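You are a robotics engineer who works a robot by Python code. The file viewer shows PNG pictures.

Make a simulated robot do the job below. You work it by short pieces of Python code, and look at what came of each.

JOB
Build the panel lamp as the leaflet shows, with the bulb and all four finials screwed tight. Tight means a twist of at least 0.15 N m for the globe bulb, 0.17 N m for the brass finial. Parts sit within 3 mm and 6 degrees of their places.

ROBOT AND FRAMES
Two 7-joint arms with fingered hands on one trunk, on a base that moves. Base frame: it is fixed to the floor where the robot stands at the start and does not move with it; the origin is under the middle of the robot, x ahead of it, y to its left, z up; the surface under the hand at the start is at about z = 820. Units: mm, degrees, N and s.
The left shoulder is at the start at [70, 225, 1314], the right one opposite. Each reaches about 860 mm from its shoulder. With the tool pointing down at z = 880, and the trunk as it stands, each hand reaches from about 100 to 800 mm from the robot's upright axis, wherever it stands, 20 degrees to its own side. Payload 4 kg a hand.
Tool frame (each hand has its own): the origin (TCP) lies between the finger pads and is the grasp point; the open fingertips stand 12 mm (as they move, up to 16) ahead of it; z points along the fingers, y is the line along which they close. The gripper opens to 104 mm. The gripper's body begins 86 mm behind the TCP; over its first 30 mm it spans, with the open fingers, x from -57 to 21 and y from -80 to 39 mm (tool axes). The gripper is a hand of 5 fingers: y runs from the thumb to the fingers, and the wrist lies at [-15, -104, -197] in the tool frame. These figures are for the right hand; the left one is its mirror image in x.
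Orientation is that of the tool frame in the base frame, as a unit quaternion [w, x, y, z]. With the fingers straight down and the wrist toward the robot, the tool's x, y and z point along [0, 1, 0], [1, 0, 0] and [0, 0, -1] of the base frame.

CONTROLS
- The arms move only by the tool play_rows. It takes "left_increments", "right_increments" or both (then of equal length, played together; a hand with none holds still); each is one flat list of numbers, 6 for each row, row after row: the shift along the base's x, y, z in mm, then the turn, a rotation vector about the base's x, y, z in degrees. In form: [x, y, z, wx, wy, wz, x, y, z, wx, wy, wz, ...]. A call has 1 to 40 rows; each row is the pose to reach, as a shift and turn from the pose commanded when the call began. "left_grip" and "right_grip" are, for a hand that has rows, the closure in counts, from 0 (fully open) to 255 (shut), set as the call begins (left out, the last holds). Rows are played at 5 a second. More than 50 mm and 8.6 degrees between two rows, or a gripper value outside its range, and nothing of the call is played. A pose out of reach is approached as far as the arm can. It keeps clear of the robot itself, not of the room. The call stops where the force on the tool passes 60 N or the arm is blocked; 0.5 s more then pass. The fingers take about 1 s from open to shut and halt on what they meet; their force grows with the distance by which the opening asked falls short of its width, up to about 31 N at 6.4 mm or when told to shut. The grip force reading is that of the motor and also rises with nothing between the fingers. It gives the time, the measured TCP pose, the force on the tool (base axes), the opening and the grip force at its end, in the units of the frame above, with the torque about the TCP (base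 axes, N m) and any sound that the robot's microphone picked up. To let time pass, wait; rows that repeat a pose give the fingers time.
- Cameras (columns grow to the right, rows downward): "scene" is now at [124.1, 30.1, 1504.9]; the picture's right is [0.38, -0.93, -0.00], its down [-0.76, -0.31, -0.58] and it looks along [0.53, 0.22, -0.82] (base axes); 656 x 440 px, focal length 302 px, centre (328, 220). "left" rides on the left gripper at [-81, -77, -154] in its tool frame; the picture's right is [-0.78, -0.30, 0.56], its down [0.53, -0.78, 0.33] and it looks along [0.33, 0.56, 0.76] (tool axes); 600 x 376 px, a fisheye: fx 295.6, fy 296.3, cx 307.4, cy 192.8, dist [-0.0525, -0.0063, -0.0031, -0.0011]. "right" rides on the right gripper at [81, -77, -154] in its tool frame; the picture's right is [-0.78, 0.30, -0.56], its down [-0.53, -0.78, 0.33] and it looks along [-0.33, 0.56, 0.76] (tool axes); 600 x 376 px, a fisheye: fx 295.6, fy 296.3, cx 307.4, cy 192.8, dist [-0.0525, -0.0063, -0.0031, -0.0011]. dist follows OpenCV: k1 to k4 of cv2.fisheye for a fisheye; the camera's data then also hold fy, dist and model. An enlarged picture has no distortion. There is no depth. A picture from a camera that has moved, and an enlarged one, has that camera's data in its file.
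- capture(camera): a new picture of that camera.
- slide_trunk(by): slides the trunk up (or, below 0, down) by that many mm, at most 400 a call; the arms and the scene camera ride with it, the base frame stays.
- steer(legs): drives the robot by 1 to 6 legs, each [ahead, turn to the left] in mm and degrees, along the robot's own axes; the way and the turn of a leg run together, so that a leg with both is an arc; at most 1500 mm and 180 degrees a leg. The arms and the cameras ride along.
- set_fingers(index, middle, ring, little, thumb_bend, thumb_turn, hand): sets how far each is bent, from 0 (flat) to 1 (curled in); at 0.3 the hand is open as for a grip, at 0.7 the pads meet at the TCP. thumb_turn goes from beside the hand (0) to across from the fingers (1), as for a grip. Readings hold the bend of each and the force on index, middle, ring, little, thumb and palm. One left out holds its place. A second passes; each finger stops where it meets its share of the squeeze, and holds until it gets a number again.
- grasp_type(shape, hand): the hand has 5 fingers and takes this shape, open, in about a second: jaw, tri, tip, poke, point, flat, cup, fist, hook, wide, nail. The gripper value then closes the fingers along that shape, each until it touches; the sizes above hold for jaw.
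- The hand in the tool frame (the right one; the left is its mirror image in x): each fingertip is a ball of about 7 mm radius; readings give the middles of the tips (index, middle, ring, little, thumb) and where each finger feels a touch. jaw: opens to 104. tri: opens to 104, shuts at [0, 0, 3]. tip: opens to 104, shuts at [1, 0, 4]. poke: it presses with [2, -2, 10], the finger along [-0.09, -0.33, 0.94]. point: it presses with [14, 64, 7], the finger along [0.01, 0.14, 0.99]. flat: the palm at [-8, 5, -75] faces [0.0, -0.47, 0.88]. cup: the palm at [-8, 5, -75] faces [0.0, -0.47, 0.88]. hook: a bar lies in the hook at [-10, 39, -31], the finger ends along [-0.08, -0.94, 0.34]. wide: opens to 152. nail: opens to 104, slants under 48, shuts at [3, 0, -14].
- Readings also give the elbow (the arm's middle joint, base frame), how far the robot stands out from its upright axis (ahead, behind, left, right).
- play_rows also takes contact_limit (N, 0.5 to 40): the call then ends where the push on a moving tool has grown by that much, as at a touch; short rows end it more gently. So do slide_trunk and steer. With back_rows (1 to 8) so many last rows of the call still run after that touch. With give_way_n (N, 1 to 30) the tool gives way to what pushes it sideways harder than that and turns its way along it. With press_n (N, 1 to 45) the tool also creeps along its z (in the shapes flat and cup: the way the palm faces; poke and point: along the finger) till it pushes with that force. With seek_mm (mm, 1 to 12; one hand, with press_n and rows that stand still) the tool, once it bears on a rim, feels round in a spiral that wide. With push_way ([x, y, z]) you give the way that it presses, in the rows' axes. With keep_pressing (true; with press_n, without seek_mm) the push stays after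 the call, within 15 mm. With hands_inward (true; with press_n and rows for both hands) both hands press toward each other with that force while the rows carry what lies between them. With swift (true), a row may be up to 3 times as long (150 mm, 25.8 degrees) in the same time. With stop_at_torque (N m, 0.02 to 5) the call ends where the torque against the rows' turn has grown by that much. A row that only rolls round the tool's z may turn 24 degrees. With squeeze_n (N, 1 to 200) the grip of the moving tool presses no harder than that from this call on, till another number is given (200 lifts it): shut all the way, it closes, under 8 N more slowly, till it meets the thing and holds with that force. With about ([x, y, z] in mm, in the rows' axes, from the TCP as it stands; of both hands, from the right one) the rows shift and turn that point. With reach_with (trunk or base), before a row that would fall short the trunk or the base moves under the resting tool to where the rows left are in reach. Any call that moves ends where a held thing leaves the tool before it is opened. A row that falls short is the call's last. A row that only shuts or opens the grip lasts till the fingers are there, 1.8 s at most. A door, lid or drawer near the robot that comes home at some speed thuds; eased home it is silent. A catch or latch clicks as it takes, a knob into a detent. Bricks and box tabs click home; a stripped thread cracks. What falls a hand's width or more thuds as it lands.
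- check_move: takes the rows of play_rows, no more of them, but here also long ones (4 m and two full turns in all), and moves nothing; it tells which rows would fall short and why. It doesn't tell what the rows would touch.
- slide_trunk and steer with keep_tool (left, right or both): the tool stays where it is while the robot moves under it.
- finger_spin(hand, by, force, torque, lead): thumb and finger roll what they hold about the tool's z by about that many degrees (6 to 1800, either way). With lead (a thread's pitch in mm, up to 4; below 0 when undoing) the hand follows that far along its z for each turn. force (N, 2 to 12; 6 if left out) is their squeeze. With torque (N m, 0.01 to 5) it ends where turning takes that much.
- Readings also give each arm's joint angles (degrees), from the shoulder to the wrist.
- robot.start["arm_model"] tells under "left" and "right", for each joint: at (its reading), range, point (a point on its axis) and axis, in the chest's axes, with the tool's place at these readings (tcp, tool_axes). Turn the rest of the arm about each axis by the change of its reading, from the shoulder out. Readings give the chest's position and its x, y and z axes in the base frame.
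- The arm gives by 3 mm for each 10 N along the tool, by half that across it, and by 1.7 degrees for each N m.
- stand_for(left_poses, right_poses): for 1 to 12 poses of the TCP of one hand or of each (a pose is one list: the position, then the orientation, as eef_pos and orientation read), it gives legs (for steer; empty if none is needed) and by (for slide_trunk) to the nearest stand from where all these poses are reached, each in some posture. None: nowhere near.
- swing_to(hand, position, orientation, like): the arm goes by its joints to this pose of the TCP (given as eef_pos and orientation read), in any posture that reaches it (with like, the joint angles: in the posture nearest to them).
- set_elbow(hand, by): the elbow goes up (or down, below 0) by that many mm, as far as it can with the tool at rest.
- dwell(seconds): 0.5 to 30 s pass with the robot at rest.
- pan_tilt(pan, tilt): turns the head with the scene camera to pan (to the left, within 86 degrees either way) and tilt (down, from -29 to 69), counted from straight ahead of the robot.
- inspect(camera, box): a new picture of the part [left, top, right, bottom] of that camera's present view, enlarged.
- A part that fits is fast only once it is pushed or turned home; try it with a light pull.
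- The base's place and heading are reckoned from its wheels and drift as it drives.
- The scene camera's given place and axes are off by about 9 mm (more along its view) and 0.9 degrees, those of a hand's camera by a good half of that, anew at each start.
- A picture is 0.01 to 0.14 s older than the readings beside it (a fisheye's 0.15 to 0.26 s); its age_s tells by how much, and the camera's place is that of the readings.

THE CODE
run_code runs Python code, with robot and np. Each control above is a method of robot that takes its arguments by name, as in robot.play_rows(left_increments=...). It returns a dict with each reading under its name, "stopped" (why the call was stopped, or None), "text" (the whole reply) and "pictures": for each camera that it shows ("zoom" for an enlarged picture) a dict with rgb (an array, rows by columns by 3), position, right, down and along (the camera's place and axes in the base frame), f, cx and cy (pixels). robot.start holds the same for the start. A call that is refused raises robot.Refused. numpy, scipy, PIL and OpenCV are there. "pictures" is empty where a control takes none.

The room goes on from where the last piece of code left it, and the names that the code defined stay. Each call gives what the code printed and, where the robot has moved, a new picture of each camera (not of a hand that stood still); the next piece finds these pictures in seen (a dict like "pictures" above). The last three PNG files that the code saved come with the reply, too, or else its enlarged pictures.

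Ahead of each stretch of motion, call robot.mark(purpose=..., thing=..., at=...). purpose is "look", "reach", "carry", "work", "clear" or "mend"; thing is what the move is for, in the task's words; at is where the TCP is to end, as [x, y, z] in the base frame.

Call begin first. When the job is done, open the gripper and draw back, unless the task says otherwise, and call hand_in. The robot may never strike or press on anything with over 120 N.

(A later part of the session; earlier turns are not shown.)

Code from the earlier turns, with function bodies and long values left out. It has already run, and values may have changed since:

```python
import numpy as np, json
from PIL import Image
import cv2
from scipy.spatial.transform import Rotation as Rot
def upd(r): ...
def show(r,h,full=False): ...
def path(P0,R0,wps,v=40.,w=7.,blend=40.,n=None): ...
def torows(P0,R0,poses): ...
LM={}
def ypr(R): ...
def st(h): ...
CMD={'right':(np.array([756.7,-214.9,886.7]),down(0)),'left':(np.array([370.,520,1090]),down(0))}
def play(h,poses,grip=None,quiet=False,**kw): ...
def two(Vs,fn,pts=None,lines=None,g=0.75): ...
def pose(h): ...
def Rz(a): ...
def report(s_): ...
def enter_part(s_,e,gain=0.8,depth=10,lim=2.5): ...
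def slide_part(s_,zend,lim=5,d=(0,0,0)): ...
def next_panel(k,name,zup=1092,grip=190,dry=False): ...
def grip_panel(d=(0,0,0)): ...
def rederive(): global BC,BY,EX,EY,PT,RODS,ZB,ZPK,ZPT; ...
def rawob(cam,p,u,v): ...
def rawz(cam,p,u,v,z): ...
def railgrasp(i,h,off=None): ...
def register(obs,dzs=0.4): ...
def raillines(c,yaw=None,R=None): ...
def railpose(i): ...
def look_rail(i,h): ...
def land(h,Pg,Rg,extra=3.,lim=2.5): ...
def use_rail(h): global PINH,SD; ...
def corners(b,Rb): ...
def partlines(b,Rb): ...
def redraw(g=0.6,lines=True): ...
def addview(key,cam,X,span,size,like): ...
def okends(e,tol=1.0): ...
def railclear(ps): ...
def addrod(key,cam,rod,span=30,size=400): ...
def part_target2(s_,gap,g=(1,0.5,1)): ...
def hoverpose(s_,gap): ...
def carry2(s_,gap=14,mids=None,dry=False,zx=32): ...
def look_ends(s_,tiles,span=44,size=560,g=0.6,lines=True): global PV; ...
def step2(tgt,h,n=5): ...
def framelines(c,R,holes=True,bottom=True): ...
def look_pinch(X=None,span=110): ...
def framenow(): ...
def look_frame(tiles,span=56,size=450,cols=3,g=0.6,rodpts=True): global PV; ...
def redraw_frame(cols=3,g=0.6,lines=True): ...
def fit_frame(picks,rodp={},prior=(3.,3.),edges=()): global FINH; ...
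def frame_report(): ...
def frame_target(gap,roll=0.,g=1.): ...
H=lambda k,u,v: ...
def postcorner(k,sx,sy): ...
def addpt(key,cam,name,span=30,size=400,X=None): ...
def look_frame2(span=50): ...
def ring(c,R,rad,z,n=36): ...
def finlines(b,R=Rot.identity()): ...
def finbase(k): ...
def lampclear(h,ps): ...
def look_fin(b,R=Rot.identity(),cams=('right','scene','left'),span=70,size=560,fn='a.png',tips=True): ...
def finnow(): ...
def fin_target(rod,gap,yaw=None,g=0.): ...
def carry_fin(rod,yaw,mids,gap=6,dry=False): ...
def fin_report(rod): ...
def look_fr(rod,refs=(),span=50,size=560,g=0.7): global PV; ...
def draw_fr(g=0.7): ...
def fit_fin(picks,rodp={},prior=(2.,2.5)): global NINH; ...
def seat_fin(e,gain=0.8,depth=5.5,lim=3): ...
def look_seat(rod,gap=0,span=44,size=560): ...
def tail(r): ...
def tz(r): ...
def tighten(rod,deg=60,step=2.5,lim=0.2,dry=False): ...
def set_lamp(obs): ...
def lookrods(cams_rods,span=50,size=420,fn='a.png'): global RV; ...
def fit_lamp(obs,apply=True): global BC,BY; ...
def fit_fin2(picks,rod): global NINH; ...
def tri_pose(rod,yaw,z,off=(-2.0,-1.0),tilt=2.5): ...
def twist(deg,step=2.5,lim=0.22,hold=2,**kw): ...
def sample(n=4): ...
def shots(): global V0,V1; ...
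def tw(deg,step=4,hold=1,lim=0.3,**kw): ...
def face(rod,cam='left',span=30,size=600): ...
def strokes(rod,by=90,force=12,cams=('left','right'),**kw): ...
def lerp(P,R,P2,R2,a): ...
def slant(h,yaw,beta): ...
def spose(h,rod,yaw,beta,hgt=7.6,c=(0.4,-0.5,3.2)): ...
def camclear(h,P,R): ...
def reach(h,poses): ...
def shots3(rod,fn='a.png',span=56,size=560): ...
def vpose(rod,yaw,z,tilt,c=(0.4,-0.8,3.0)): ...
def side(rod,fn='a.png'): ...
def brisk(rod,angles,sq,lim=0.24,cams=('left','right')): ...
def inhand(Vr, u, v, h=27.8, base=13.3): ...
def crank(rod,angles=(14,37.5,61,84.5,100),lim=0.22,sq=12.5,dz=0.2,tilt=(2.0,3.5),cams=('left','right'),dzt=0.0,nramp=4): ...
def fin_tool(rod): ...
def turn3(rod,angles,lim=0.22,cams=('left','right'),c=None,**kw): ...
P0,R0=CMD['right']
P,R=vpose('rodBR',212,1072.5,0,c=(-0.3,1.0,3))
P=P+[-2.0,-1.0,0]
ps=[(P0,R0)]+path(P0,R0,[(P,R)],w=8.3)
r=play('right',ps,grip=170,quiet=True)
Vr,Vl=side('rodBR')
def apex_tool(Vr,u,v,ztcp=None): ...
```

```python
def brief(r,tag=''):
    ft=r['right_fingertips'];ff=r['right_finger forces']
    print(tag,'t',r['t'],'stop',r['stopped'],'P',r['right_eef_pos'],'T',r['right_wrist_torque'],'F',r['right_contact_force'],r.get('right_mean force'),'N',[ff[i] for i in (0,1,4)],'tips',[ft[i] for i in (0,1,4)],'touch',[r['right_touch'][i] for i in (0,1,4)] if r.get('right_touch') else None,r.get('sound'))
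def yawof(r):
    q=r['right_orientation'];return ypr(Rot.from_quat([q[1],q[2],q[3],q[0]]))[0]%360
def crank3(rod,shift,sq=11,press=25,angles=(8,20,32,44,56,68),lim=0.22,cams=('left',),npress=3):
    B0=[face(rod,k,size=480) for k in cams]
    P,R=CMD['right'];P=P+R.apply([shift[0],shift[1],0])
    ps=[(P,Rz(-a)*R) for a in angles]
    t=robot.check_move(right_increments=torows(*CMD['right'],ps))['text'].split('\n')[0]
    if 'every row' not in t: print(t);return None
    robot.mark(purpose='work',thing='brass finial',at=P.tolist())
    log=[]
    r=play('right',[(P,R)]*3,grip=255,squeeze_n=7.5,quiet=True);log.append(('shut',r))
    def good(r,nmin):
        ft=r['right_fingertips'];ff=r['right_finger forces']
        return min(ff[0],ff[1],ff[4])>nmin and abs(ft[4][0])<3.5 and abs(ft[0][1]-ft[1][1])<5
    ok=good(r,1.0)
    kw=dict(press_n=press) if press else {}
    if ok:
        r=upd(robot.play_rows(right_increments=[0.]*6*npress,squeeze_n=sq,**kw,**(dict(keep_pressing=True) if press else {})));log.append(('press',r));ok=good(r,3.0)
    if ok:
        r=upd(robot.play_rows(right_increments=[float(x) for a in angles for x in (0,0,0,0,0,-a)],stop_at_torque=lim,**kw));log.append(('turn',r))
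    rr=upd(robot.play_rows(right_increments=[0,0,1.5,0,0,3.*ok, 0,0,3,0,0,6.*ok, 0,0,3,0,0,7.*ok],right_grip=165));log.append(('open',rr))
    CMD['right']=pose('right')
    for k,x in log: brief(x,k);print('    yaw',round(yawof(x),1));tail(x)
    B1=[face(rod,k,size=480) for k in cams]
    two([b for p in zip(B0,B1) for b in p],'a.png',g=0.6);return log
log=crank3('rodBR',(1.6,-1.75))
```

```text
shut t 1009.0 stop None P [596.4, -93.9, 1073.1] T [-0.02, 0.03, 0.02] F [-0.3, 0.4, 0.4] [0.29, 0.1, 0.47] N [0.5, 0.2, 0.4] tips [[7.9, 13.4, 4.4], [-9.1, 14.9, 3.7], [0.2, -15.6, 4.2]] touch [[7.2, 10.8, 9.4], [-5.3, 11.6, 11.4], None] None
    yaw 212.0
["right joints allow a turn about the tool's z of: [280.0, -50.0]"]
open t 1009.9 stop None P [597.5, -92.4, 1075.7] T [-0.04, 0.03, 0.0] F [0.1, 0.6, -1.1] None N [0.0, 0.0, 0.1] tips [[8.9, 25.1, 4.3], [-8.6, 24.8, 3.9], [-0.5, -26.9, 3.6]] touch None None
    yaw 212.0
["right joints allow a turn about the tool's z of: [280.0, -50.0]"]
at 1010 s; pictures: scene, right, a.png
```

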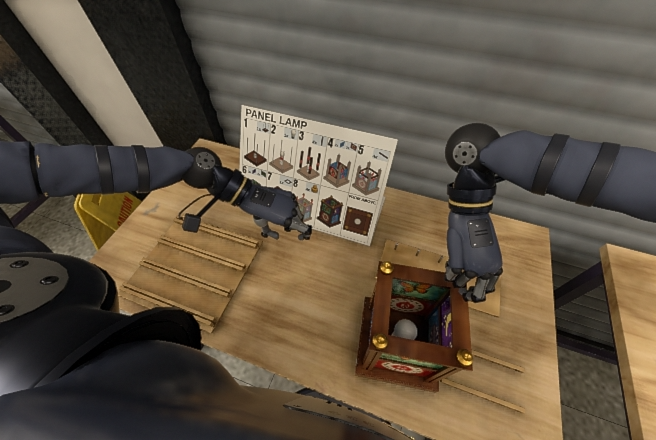

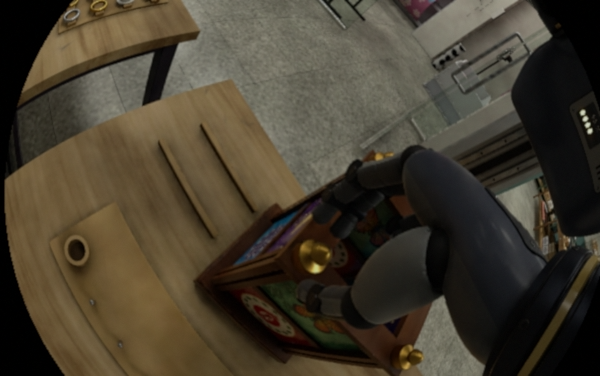

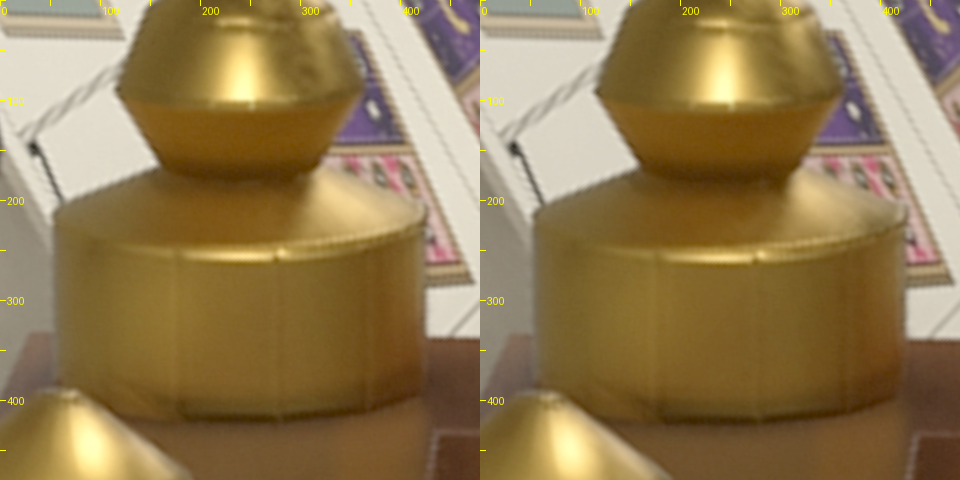

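```python
def crank3(rod,shift,sq=11,press=25,angles=(8,20,32,44,56,68),lim=0.22,cams=('left',),npress=3,dz=0.):
    B0=[face(rod,k,size=480) for k in cams]
    P,R=CMD['right'];P=P+R.apply([shift[0],shift[1],0])+[0,0,dz]
    ps=[(P,Rz(-a)*R) for a in angles]
    t=robot.check_move(right_increments=torows(*CMD['right'],ps))['text'].split('\n')[0]
    if 'every row' not in t: print(t);return None
    robot.mark(purpose='work',thing='brass finial',at=P.tolist())
    log=[]
    r=play('right',[(P,R)]*3,grip=255,squeeze_n=7.5,quiet=True);log.append(('shut',r))
    for k in range(4):
        if r['right_finger forces'][4]>3.5: break
        r=play('right',[(P,R)]*2,quiet=True);log.append(('shut+',r))
    def good(r,nmin):
        ft=r['right_fingertips'];ff=r['right_finger forces']
        return min(ff[0],ff[1],ff[4])>nmin and abs(ft[4][0])<3.5 and abs(ft[0][1]-ft[1][1])<5
    ok=good(r,0.8)
    kw=dict(press_n=press) if press else {}
    if ok:
        r=upd(robot.play_rows(right_increments=[0.]*6*npress,squeeze_n=sq,**kw,**(dict(keep_pressing=True) if press else {})));log.append(('press',r));ok=good(r,2.5)
    if ok:
        r=upd(robot.play_rows(right_increments=[float(x) for a in angles for x in (0,0,0,0,0,-a)],stop_at_torque=lim,**kw));log.append(('turn',r))
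    rr=upd(robot.play_rows(right_increments=[0,0,1.5,0,0,3.*ok, 0,0,3,0,0,6.*ok, 0,0,3,0,0,7.*ok],right_grip=165));log.append(('open',rr))
    CMD['right']=pose('right')
    for k,x in log: brief(x,k);print('    yaw',round(yawof(x),1));tail(x)
    B1=[face(rod,k,size=480) for k in cams]
    two([b for p in zip(B0,B1) for b in p],'a.png',g=0.6);return log
log=crank3('rodBR',(0,0),dz=-2.6)
```

```text
shut t 1011.0 stop None P [597.0, -94.2, 1073.7] T [0.0, -0.01, 0.01] F [-0.1, -0.6, 0.2] [0.09, -0.35, -0.37] N [0.4, 0.0, 0.3] tips [[9.1, 12.4, 3.3], [-9.1, 14.3, 4.4], [-0.3, -15.4, 3.5]] touch [[6.8, 8.4, 9.5], None, None] None
    yaw 212.0
["right joints allow a turn about the tool's z of: [280.0, -50.0]"]
shut+ t 1011.9 stop None P [596.8, -94.1, 1073.9] T [0.01, 0.03, -0.03] F [-0.4, 0.1, 0.3] [-0.39, -0.07, 0.8] N [4.3, 5.0, 6.3] tips [[7.5, 10.0, 3.7], [-9.0, 12.5, 4.2], [0.1, -13.7, 2.5]] touch [[5.8, 7.3, 4.4], [-5.2, 11.2, 11.1], [0.4, -8.5, 1.6]] None
    yaw 212.0
["right joints allow a turn about the tool's z of: [280.0, -50.0]"]
press t 1012.7 stop None P [595.2, -93.6, 1071.7] T [-0.17, 0.06, -0.04] F [-0.8, -1.2, 22.7] [-0.87, -0.7, 13.71] N [19.7, 5.7, 14.5] tips [[9.1, 8.9, 3.1], [-8.3, 12.6, 3.1], [1.6, -14.5, 2.3]] touch [[7.3, 7.0, 8.3], [-4.7, 9.3, 9.2], [1.2, -10.8, 3.2]] None
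    yaw 212.0
["right joints allow a turn about the tool's z of: [280.0, -50.0]"]
turn t 1015.4 stop stopped in row 6 (right hand): the torque grew by the amount asked; the commanded pose is now the measured one P [596.6, -94.8, 1071.6] T [-0.04, 0.19, 0.14] F [-1.2, -1.4, 4.6] None N [14.7, 6.7, 12.7] tips [[8.9, 6.4, 3.6], [-9.3, 13.1, 4.4], [-7.6, -10.7, 0.4]] touch [[7.2, 5.7, 8.7], [-7.1, 10.5, 7.8], [-6.4, -7.9, 1.1]] None
    yaw 155.3
["right joints allow a turn about the tool's z of: [230.0, -110.0]", 'stopped in row 6 (right hand): the torque grew by the amount asked; the commanded pose is now the measured one']
open t 1016.5 stop None P [597.0, -96.0, 1073.8] T [0.01, 0.0, -0.04] F [1.0, 0.7, -0.2] None N [0.0, 0.1, 0.0] tips [[9.0, 27.2, 2.5], [-9.5, 25.0, 4.0], [-2.2, -27.2, 2.7]] touch None None
    yaw 161.8
["right joints allow a turn about the tool's z of: [230.0, -100.0]"]
at 1016 s; pictures: scene, right, a.png
```

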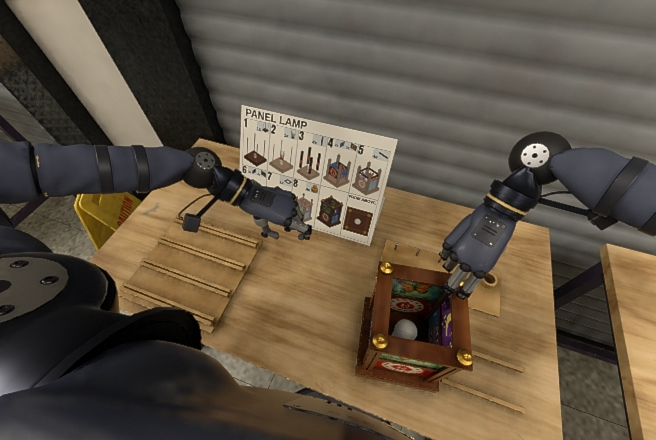

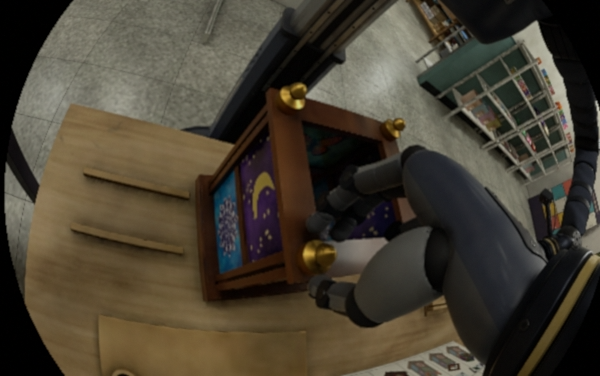

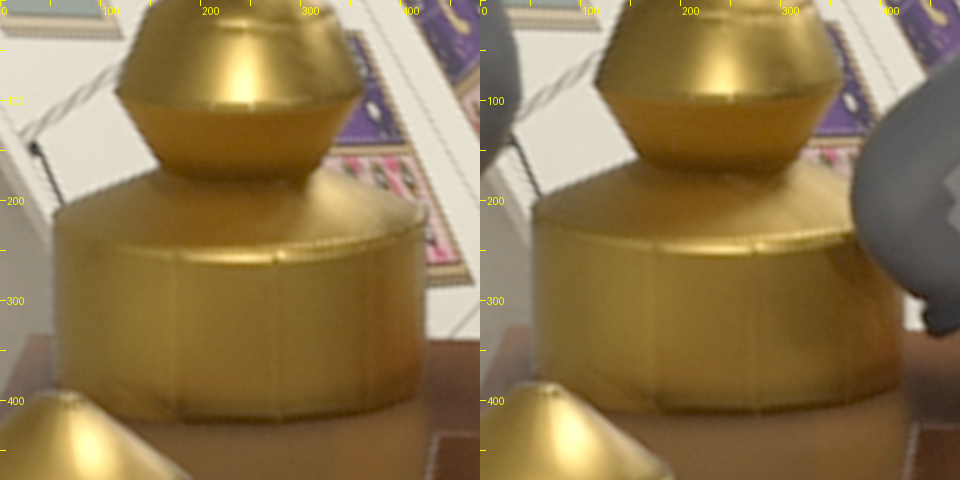

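```python
im=np.array(Image.open('a.png'))[:,:,:3]
a=im[60:300,60:440];b=im[52:292,540:920]
def enh(x):
    g=cv2.cvtColor(x,cv2.COLOR_RGB2GRAY).astype(np.float32)
    d=cv2.GaussianBlur(g,(0,0),1.5)-cv2.GaussianBlur(g,(0,0),sigmaX=7,sigmaY=1.5)
    return np.clip(128+d*14,0,255).astype(np.uint8)
o=np.vstack([cv2.resize(enh(a),None,fx=2.5,fy=1.5),cv2.resize(enh(b),None,fx=2.5,fy=1.5)])
Image.fromarray(o).save('b.png')
print(log[3][1]['text'])
```

```text
t: 1015.4
left_eef_pos: [576.2, 239.2, 1020.0]
left_orientation: [0.129, 0.988, 0.088, 0.013]
left_contact_force: [0.6, -0.8, 0.0]
left_wrist_torque: [-0.01, -0.01, -0.01]
left_opening: 43.8
left_grasp_force: 0.2
left_shape: nail
left_bend: [0.62, 0.93, 0.95, 0.96, 0.4, 1.0]
left_finger forces: [0.1, 0.1, 0.0, 0.1, 0.1, 0.0]
left_fingertips: [[-2.0, 29.2, -14.4], [8.8, -3.9, -47.3], [25.4, -6.9, -56.0], [36.2, -9.4, -61.7], [-1.0, -29.8, -14.5]]
left_joint angles: [56.3, 78.6, -87.6, 111.8, 131.2, -37.8, -83.6]
left_elbow: [334.3, 544.3, 1322.6]
right_eef_pos: [596.6, -94.8, 1071.6]
right_orientation: [-0.005, -0.54, 0.842, 0.001]
right_contact_force: [-1.2, -1.4, 4.6]
right_wrist_torque: [-0.04, 0.19, 0.14]
right_opening: 9.7
right_grasp_force: 11.0
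right_shape: tri
right_bend: [0.7, 0.65, 1.0, 1.0, 0.65, 1.0]
right_finger forces: [14.7, 6.7, 0.1, 0.1, 12.7, 0.1]
right_fingertips: [[8.9, 6.4, 3.6], [-9.3, 13.1, 4.4], [-25.8, -5.6, -64.7], [-37.0, -5.6, -70.6], [-7.6, -10.7, 0.4]]
right_touch: [[7.2, 5.7, 8.7], [-7.1, 10.5, 7.8], -, -, [-6.4, -7.9, 1.1]]
right_joint angles: [82.4, 32.9, -97.5, 95.4, 120.2, -82.7, -97.6]
right_elbow: [549.6, -388.7, 1330.0]
right joints allow a turn about the tool's z of: [230.0, -110.0]
trunk travel left (down, up): [-865.0, 75.0]
robot x, y, heading: [191.1, -2.9, 0.1]
stands out: [571.0, 270.0, 612.0, 457.0]
chest position: [190.7, -1.3, 1370.2]
chest axes: [[1.0, 0.0019, 0.0003], [-0.0019, 1.0, -0.0001], [-0.0003, 0.0001, 1.0]]
head pan, tilt: [22.1, 54.8]
stopped in row 6 (right hand): the torque grew by the amount asked; the commanded pose is now the measured one
at 1016 s; pictures: b.png
```

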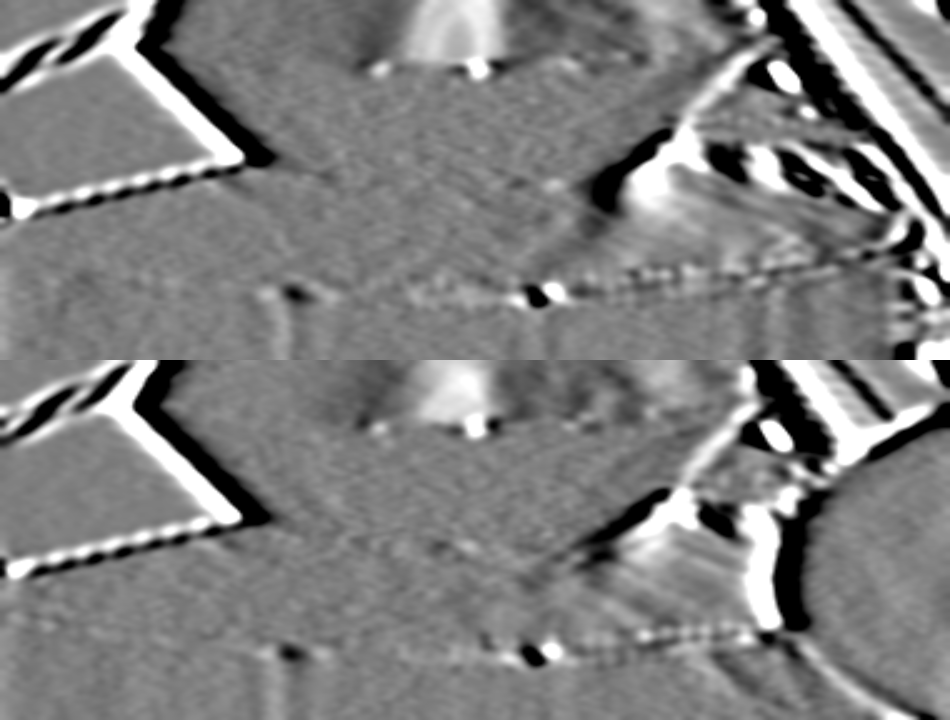

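```python
LM['rodBR']=np.array([595.9,-93.7,1060.2])
P,R=vpose('rodBR',212,1073.1,0,c=(-0.8,0.6,3))
robot.mark(purpose='reach',thing='brass finial',at=P.tolist())
r=play('right',path(*CMD['right'],[(P,R)],w=8.3),grip=190,quiet=True);brief(r)
Vr,Vl=side('rodBR')
```

```text
t 1018.6 stop None P [599.2, -94.9, 1072.2] T [0.02, 0.02, -0.01] F [-0.3, 0.4, -0.8] None N [0.0, 0.0, 0.0] tips [[9.3, 19.7, 4.2], [-9.2, 20.3, 4.5], [-0.3, -20.9, 4.0]] touch None None
at 1019 s; pictures: scene, right, a.png
```

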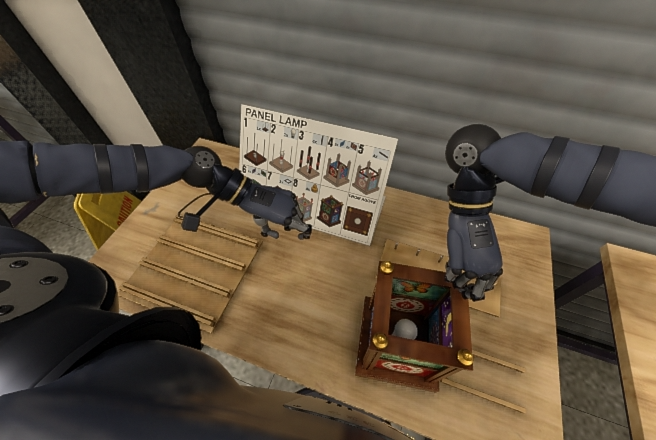

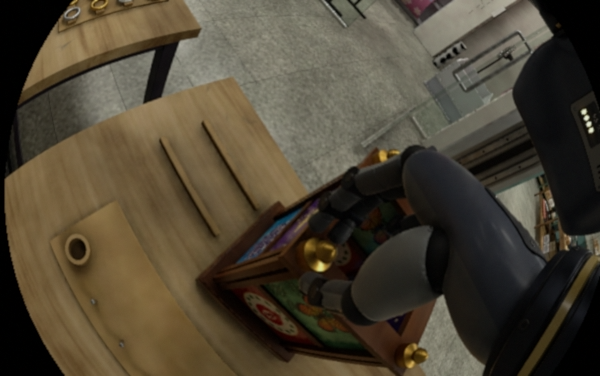

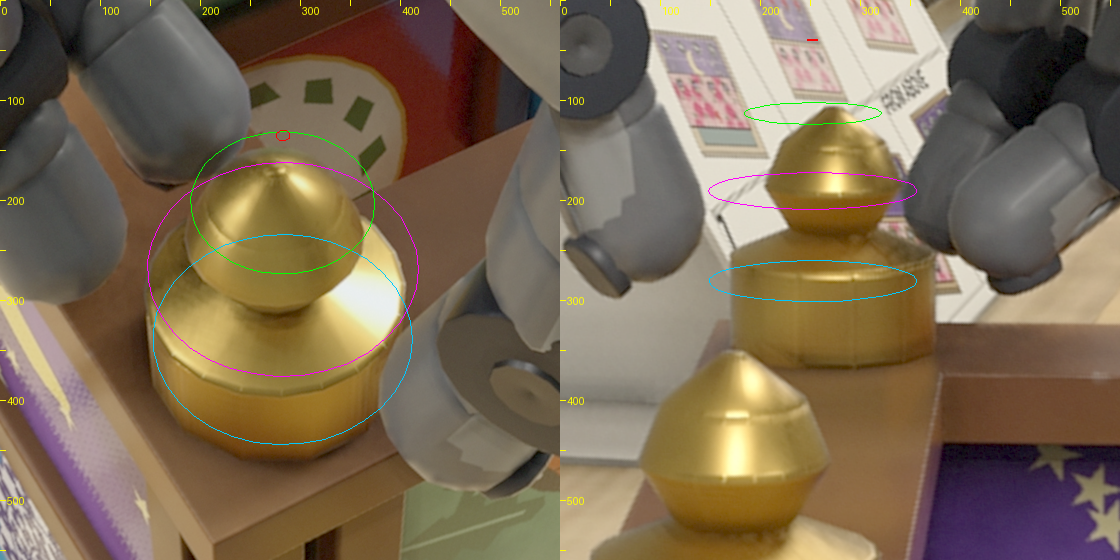

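```python
r=upd(robot.capture(camera='right'));print(r.keys());print(r.get('right_eef_pos'),r.get('t'))
Vr,Vl=side('rodBR')
print(apex_tool(Vr,277,171))
```

```text
dict_keys(['stopped', 'text', 'taken', 'pictures'])
None None
[-2.4   2.27]
at 1019 s; pictures: a.png
```

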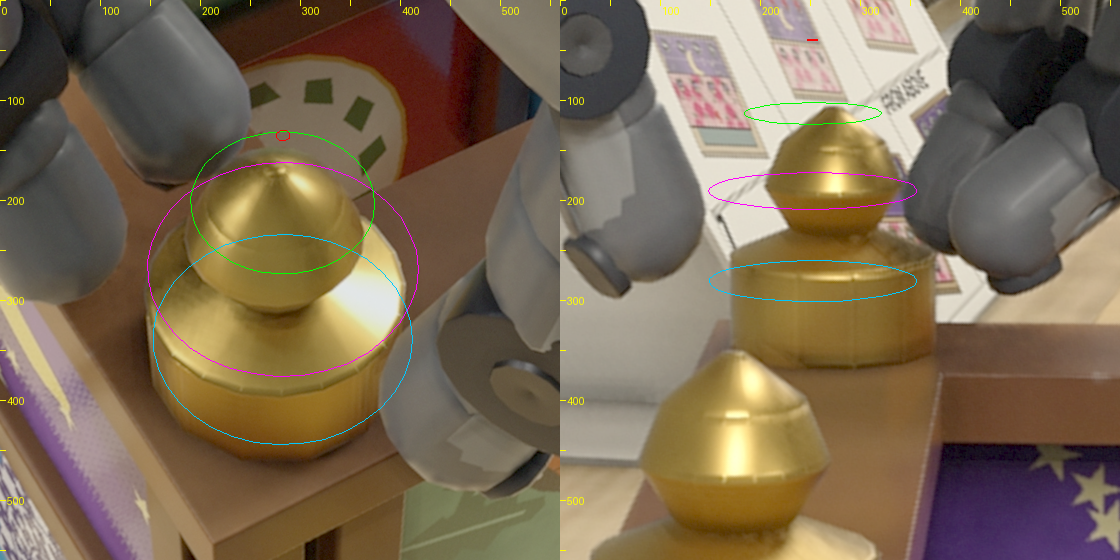

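```python
log=crank3('rodBR',(-1.2,1.3),sq=11,press=30,angles=(8,20,32,44,56,68,78),lim=0.27,dz=0.6)
```

```text
shut t 1019.6 stop None P [595.5, -92.8, 1072.6] T [-0.03, -0.02, -0.02] F [-0.7, -0.2, 1.7] [-0.18, 0.13, 1.0] N [0.8, 1.3, 2.0] tips [[9.3, 12.7, 3.9], [-8.7, 12.0, 4.1], [-0.1, -16.1, 3.3]] touch [[6.3, 10.0, 8.9], [-5.3, 9.1, 10.4], [0.0, -11.7, 4.6]] None
    yaw 211.9
["right joints allow a turn about the tool's z of: [280.0, -50.0]"]
shut+ t 1020.3 stop None P [595.8, -92.4, 1072.6] T [-0.01, 0.04, -0.01] F [-0.3, 0.1, 1.1] [-0.42, 0.4, 1.13] N [2.1, 3.2, 4.6] tips [[8.9, 11.2, 3.8], [-8.2, 12.4, 4.6], [0.2, -14.1, 3.7]] touch [[7.0, 8.8, 7.8], [-4.4, 10.3, 11.7], [0.4, -9.4, 3.5]] None
    yaw 211.9
["right joints allow a turn about the tool's z of: [280.0, -50.0]"]
press t 1021.2 stop None P [595.5, -92.7, 1071.0] T [-0.11, 0.01, -0.03] F [1.5, -2.1, 26.9] [0.41, -1.24, 17.4] N [14.4, 7.9, 17.8] tips [[9.0, 10.1, 3.0], [-8.2, 10.9, 2.7], [-0.4, -15.0, 1.8]] touch [[7.0, 7.4, 6.8], [-5.6, 8.0, 9.4], [0.2, -10.6, 4.4]] None
    yaw 211.8
["right joints allow a turn about the tool's z of: [280.0, -50.0]"]
turn t 1024.3 stop None P [590.9, -95.5, 1068.3] T [-0.1, 0.16, 0.22] F [-7.4, -8.0, 28.3] None N [35.0, 8.8, 22.8] tips [[8.3, 3.0, 0.0], [-8.4, 12.7, 3.0], [-15.0, -11.2, -0.1]] touch [[4.9, 3.5, 7.2], [-8.3, 8.9, 4.5], [-11.4, -8.8, 1.0]] None
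    yaw 134.4
["right joints allow a turn about the tool's z of: [200.0, -130.0]"]
open t 1025.3 stop None P [595.2, -92.9, 1063.6] T [0.11, 0.21, 0.09] F [-2.2, -2.1, 8.7] None N [0.0, 0.0, 0.1] tips [[10.1, 22.2, 3.1], [-9.3, 24.1, 2.7], [-5.1, -27.3, 2.1]] touch None None
    yaw 140.8
["right joints allow a turn about the tool's z of: [210.0, -120.0]"]
at 1025 s; pictures: scene, right, a.png
```

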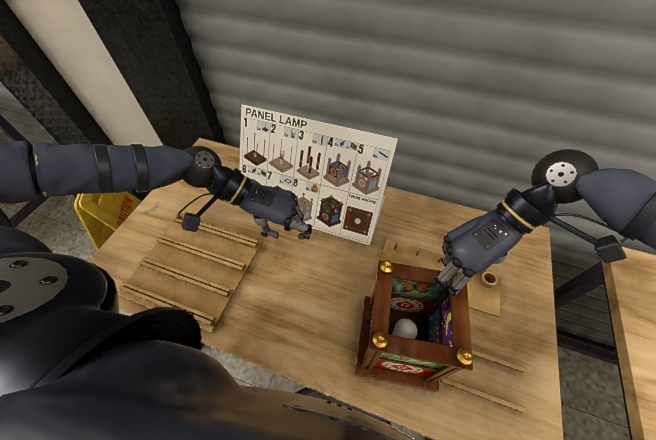

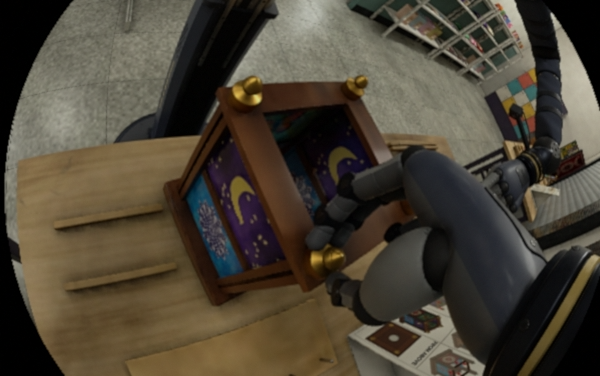

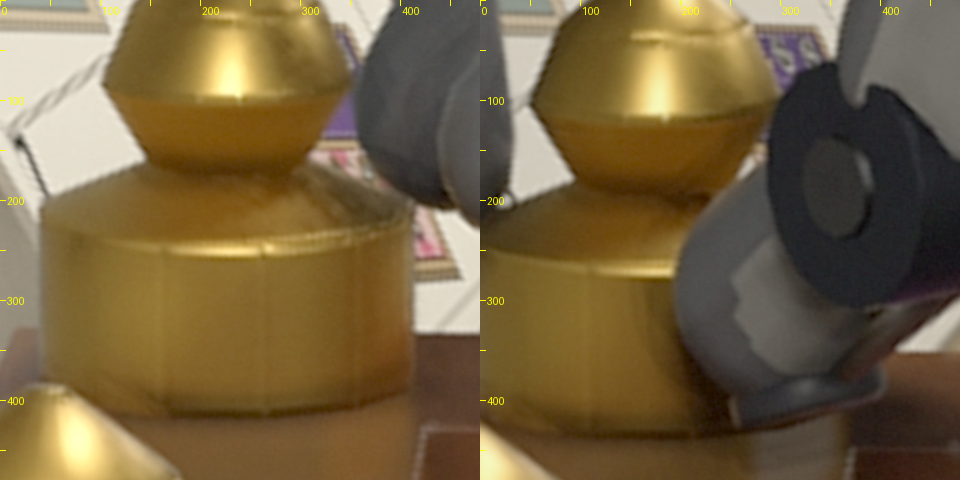

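```python
B0img=np.array(Image.open('a.png'))[:,:480,:3]
P0,R0=CMD['right']
robot.mark(purpose='clear',thing='brass finial',at=(P0+[0,0,42]).tolist())
r=play('right',[(P0+[0,0,6],R0),(P0+[0,0,18],R0),(P0+[0,0,33],Rz(3)*R0),(P0+[0,0,43],Rz(8)*R0),(P0+[0,0,46],Rz(12)*R0)],quiet=True);brief(r)
CMD['right']=pose('right')
RV=lookrods([('left','rodBR'),('right','rodBR'),('right','rodFR'),('scene','rodFL'),('scene','rodFR'),('scene','rodBL')],span=50,size=330)
```

```text
t 1026.7 stop None P [596.7, -93.1, 1105.4] T [0.0, 0.0, -0.03] F [0.7, 0.2, -0.5] None N [0.0, 0.1, 0.0] tips [[8.9, 25.2, 4.3], [-9.6, 26.5, 4.1], [0.4, -25.6, 2.8]] touch None None
at 1027 s; pictures: scene, right, a.png
```

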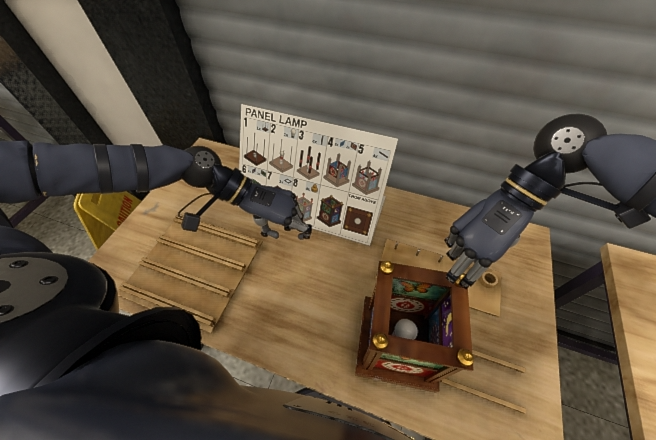

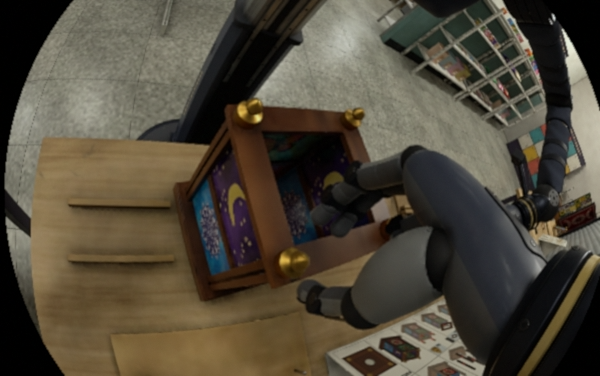

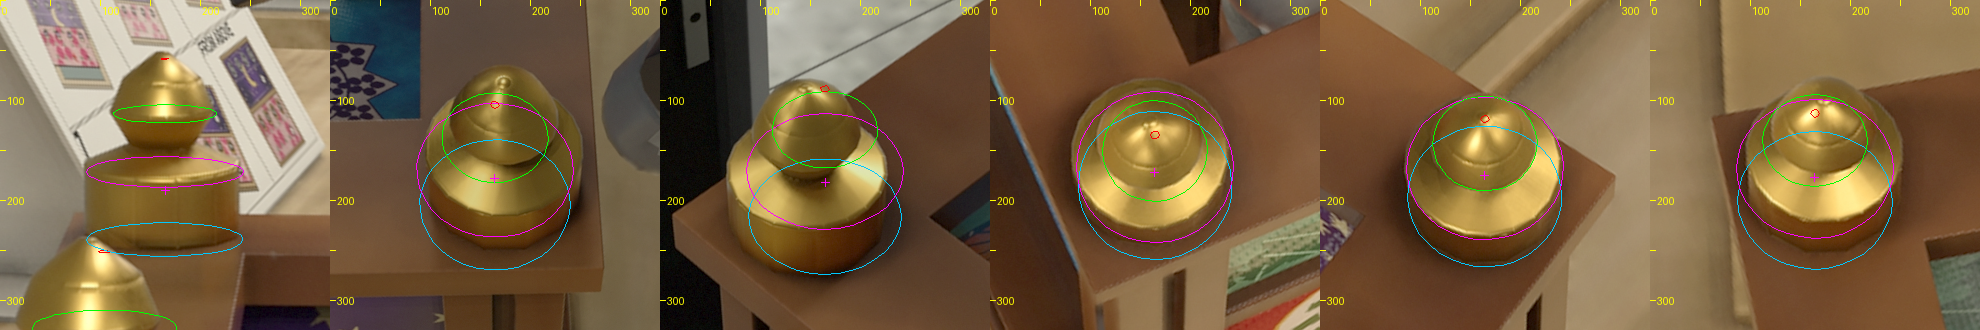

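```python
V=face('rodBR','left',size=480);two([V],'c.png',g=0.6)
B1img=np.array(Image.open('c.png'))[:,:,:3]
def cmp(a,b,fn='b.png'):
    o=np.vstack([np.hstack([cv2.resize(x[40:440],None,fx=1.8,fy=1.0),np.repeat(cv2.resize(enh(x[40:440]),None,fx=1.8,fy=1.0)[:,:,None],3,2)]) for x in (a,b)])
    Image.fromarray(o).save(fn)
cmp(B0img,B1img)
import os;os.remove('c.png')
```

```text
at 1027 s; pictures: b.png
```

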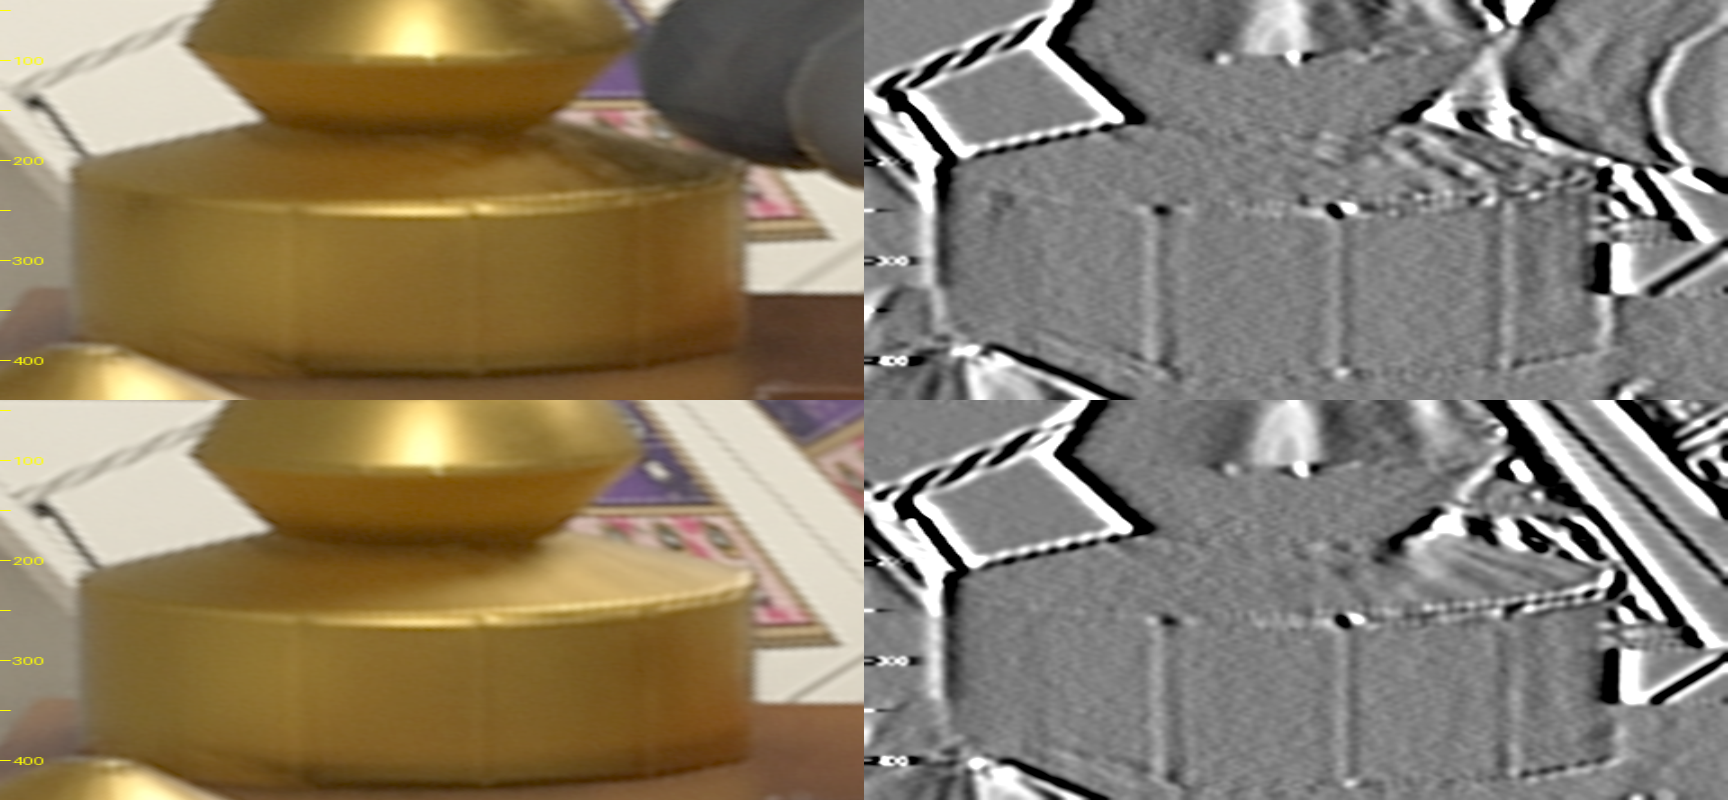

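```python
fit_lamp([(RV[0],165,52,'rodBR',20.3),(RV[1],173,82,'rodBR',20.3),(RV[2],145,89,'rodFR',20.3),(RV[3],160,125,'rodFL',20.3),(RV[4],165,119,'rodFR',20.3),(RV[5],173,101,'rodBL',20.3)])
P0,R0=CMD['right'];print(P0,ypr(R0))
for rod in ('rodBL','rodFL','rodFR'):
    for ys in (240,225,210,195):
        Pu,Ru=vpose(rod,ys,1105,0,c=(-0.8,0.6,3))
        ps=path(P0,R0,[(Pu,Ru)],v=45,w=8.3)
        ps+=[vpose(rod,y,1072,0,c=(-0.8,0.6,3)) for y in np.arange(ys,ys-141,-10)]
        t=robot.check_move(right_increments=torows(P0,R0,ps))['text'].split('\n')[0]
        print(rod,ys,len(ps)-15,t[:150])
```

```text
lamp [518.46 -43.6   12.66] res [1.23 2.65 2.69 0.87 0.21 0.91]
[[440.8, 5.6], [469.3, -121.3], [567.6, 34.1], [596.1, -92.8]]
[ 596.38  -93.69 1105.97] [152.94, -0.17, -0.26]
rodBL 240 12 every row is in reach
rodBL 225 11 every row is in reach
rodBL 210 9 every row is in reach
rodBL 195 7 every row is in reach
rodFL 240 12 every row is in reach
rodFL 225 11 every row is in reach
rodFL 210 9 right hand would fall short: row 24 (row 24: joint 4 at its end (1 is at the shoulder); short by 2.0 mm and 7.0 degrees; the last pose is in reach wit
rodFL 195 7 right hand would fall short: row 21, 22 (row 21: joint 4 at its end (1 is at the shoulder); short by 2.0 mm and 12.0 degrees; the last pose is in reac
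rodFR 240 12 every row is in reach
rodFR 225 11 every row is in reach
rodFR 210 9 right hand would fall short: row 23, 24 (row 23: joint 4 at its end (1 is at the shoulder); short by 1.0 mm and 5.0 degrees; the last pose is in reach
rodFR 195 7 right hand would fall short: row 20, 21, 22 (row 20: joint 4 at its end (1 is at the shoulder); short by 1.0 mm and 10.0 degrees; the last pose is in
at 1027 s; pictures: scene
```

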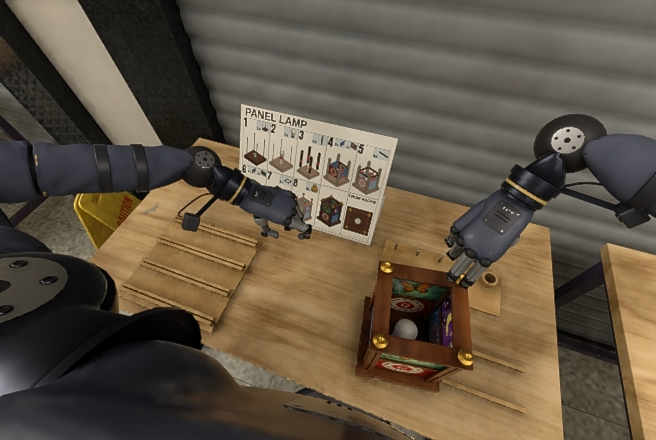

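```python
def goto_fin(rod,yaw,z=1073.2,zu=1106,grip=170):
    P0,R0=CMD['right'];P,R=vpose(rod,yaw,z,0,c=(-0.8,0.6,3))
    wps=[]
    if P0[2]<zu-6: wps.append((np.r_[P0[:2],zu],R0))
    wps+=[(np.r_[P[:2],zu],R),(P,R)]
    ps=path(P0,R0,wps,v=22,w=8,blend=8)
    ps+=[ps[-1]]
    t=robot.check_move(right_increments=torows(P0,R0,ps))['text'].split('\n')[0]
    if 'every row' not in t: print(t);return None
    print(np.array([p for p,_ in ps]).round(1).tolist())
    robot.mark(purpose='reach',thing='brass finial',at=P.tolist())
    r=play('right',ps,grip=grip,quiet=True);brief(r);return r
r=goto_fin('rodBL',215)
Vr,Vl=side('rodBL')
```

```text
[[595.2, -88.5, 1106.0], [592.1, -73.9, 1106.0], [588.6, -57.9, 1106.0], [585.1, -41.8, 1106.0], [581.6, -25.8, 1106.0], [578.1, -9.7, 1106.0], [574.6, 6.4, 1106.0], [571.1, 22.4, 1106.0], [568.6, 33.6, 1099.5], [568.6, 33.8, 1080.2], [568.6, 33.8, 1073.2], [568.6, 33.8, 1073.2]]
 t 1029.4 stop None P [567.4, 34.5, 1072.0] T [0.01, 0.0, 0.03] F [0.5, -1.6, -1.0] None N [0.0, 0.0, 0.0] tips [[8.4, 25.6, 4.0], [-8.4, 25.9, 3.9], [-0.3, -24.8, 2.6]] touch None None
at 1029 s; pictures: scene, right, a.png
```

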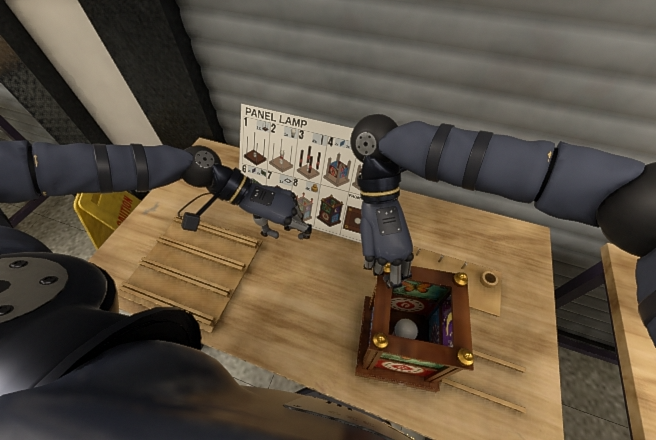

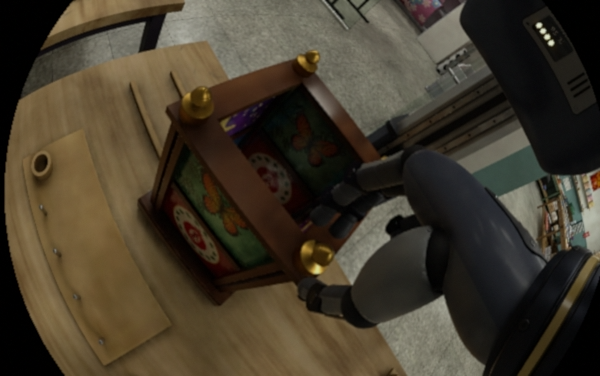

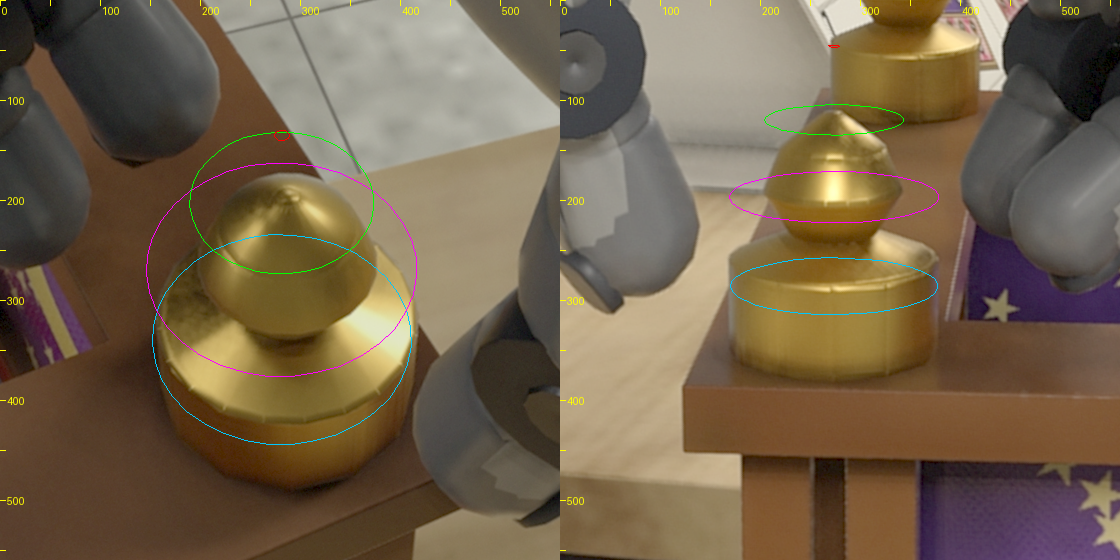

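```python
def img_of(V):
    two([V],'c.png',g=0.6);x=np.array(Image.open('c.png'))[:,:,:3];os.remove('c.png');return x
def crank4(rod,shift,sq=11,press=25,first=(8,20,32,44,56),lim=0.23,maxtot=120,dz=0.,cam='left'):
    global B0img,B1img
    B0img=img_of(face(rod,cam,size=480))
    P,R=CMD['right'];P=P+R.apply([shift[0],shift[1],0])+[0,0,dz]
    ps=[(P,Rz(-a)*R) for a in np.arange(0,maxtot+1,10)]
    t=robot.check_move(right_increments=torows(*CMD['right'],ps))['text'].split('\n')[0]
    if 'every row' not in t: print(t);return None
    robot.mark(purpose='work',thing='brass finial',at=P.tolist())
    log=[]
    r=play('right',[(P,R)]*3,grip=255,squeeze_n=7.5,quiet=True);log.append(('shut',r))
    for k in range(4):
        if r['right_finger forces'][4]>3.5: break
        r=play('right',[(P,R)]*2,quiet=True);log.append(('shut+',r))
    def good(r,nmin):
        ft=r['right_fingertips'];ff=r['right_finger forces']
        return min(ff[0],ff[1],ff[4])>nmin and abs(ft[4][0])<3.5 and abs(ft[0][1]-ft[1][1])<5
    ok=good(r,0.8);tot=0;kw=dict(press_n=press,keep_pressing=True)
    if ok:
        r=upd(robot.play_rows(right_increments=[0.]*18,squeeze_n=sq,**kw));log.append(('press',r));ok=good(r,2.5)
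    ang=first;l=lim
    while ok:
        r=upd(robot.play_rows(right_increments=[float(x) for a in ang for x in (0,0,0,0,0,-a)],stop_at_torque=l,**kw));log.append(('turn',r));tot+=ang[-1]
        T=tz(r);ft=r['right_fingertips'];F=r['right_contact_force']
        if r['stopped'] or T>lim-0.015 or ft[4][0]<-10.5 or np.hypot(F[0],F[1])>7.5 or ft[1][1]-ft[0][1]>9 or ft[0][1]-ft[1][1]>3 or tot+16>maxtot: break
        ang=(8,16);l=max(0.07,lim+0.02-T)
    Fz=max(0,r['right_contact_force'][2]);zc=r['right_eef_pos'][2]-0.38*Fz
    up=float(np.clip(1074.5-zc,2,20));b=1. if tot else 0.
    if Fz>8:
        u1=up-3
        r=upd(robot.play_rows(right_increments=[0,0,u1*0.6,0,0,8*b, 0,0,u1,0,0,16*b]));log.append(('ease',r))
        Fz=max(0,r['right_contact_force'][2]);up=float(np.clip(1074.5-(r['right_eef_pos'][2]-0.38*Fz),0,12))
    rr=upd(robot.play_rows(right_increments=[0,0,up*0.6,0,0,4.*b, 0,0,up,0,0,8.*b, 0,0,up,0,0,10.*b],right_grip=165));log.append(('open',rr))
    CMD['right']=pose('right')
    for k,x in log: brief(x,k+' yaw %.1f'%yawof(x))
    B1img=img_of(face(rod,cam,size=480));cmp(B0img,B1img);return log
a=apex_tool(Vr,289,197);print(a)
log=crank4('rodBL',(np.array(a)-[-0.8,0.6])*0.8+[-0.3,0.15],dz=0.3)
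```

```text
[-0.5 -0.5]
shut yaw 214.8 t 1031.1 stop None P [568.7, 33.7, 1071.7] T [-0.07, 0.05, 0.01] F [1.0, 0.8, 2.9] [-0.62, 0.14, 1.94] N [2.8, 3.4, 5.6] tips [[8.5, 11.2, 4.4], [-8.8, 11.2, 4.2], [-0.5, -13.5, 2.8]] touch [[6.7, 9.4, 6.9], [-5.0, 10.5, 11.4], [0.5, -9.2, 2.9]] None
press yaw 215.0 t 1032.0 stop None P [568.1, 34.0, 1072.6] T [-0.12, 0.05, -0.01] F [0.8, -1.3, 23.5] [0.61, -1.15, 16.33] N [12.1, 9.6, 18.4] tips [[9.0, 10.4, 3.0], [-8.8, 11.2, 4.2], [-0.1, -13.5, 2.5]] touch [[7.2, 7.9, 7.4], [-4.7, 8.4, 9.8], [0.1, -9.8, 3.7]] None
turn yaw 159.4 t 1033.5 stop None P [567.5, 34.0, 1071.6] T [-0.09, 0.07, 0.12] F [-0.3, -3.9, 21.5] None N [15.6, 7.6, 19.7] tips [[9.8, 8.2, 2.5], [-7.8, 11.7, 3.9], [-4.9, -12.9, 2.3]] touch [[6.5, 7.0, 6.6], [-6.7, 9.1, 8.3], [-3.8, -10.2, 4.4]] None
turn yaw 143.6 t 1034.3 stop None P [567.4, 34.7, 1070.4] T [0.04, 0.13, 0.15] F [0.2, -2.2, 22.4] None N [17.2, 9.1, 20.4] tips [[8.8, 7.2, 1.7], [-7.9, 10.8, 3.1], [-7.1, -12.1, 1.3]] touch [[6.4, 6.0, 7.5], [-5.2, 8.6, 7.8], [-6.7, -10.1, 2.6]] None
turn yaw 127.2 t 1035.2 stop None P [568.0, 34.9, 1071.3] T [0.01, 0.13, 0.16] F [-2.0, -1.5, 23.0] None N [18.3, 8.1, 19.9] tips [[9.4, 6.2, 1.7], [-7.9, 10.8, 3.1], [-9.4, -12.5, 1.9]] touch [[6.2, 4.6, 7.2], [-5.3, 7.6, 7.7], [-7.4, -10.3, 3.0]] None
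turn yaw 111.7 t 1036.0 stop None P [566.3, 35.6, 1070.3] T [0.02, 0.11, 0.21] F [-3.5, -1.6, 23.2] None N [21.3, 7.5, 21.3] tips [[9.4, 6.2, 1.7], [-7.9, 10.8, 3.1], [-10.5, -11.9, 0.6]] touch [[5.7, 5.2, 8.4], [-6.0, 8.0, 8.4], [-8.2, -10.4, 2.2]] None
turn yaw 95.4 t 1036.9 stop None P [569.0, 37.1, 1071.0] T [0.14, 0.12, 0.14] F [-0.8, 1.5, 23.4] None N [24.2, 5.8, 17.4] tips [[7.9, 4.7, 0.9], [-9.4, 9.7, 2.6], [-12.5, -10.6, 1.2]] touch [[7.1, 4.5, 6.8], [-6.1, 6.2, 7.1], [-8.2, -9.5, 1.6]] None
ease yaw 111.1 t 1037.8 stop None P [571.2, 36.6, 1070.7] T [0.08, 0.11, 0.0] F [3.2, 2.7, 5.9] None N [11.7, 3.5, 11.4] tips [[9.1, 8.7, 3.9], [-10.0, 9.2, 2.7], [-6.5, -9.3, 1.8]] touch [[8.5, 6.9, 4.8], [-6.3, 5.3, 8.8], [-3.3, -7.6, 1.4]] None
open yaw 121.0 t 1038.9 stop None P [568.7, 34.7, 1073.7] T [0.04, -0.03, -0.02] F [0.0, 0.1, 0.8] None N [0.1, 0.0, 0.0] tips [[8.8, 23.8, 3.8], [-9.3, 23.7, 4.8], [-2.2, -26.6, 3.3]] touch None None
at 1039 s; pictures: scene, right, b.png
```

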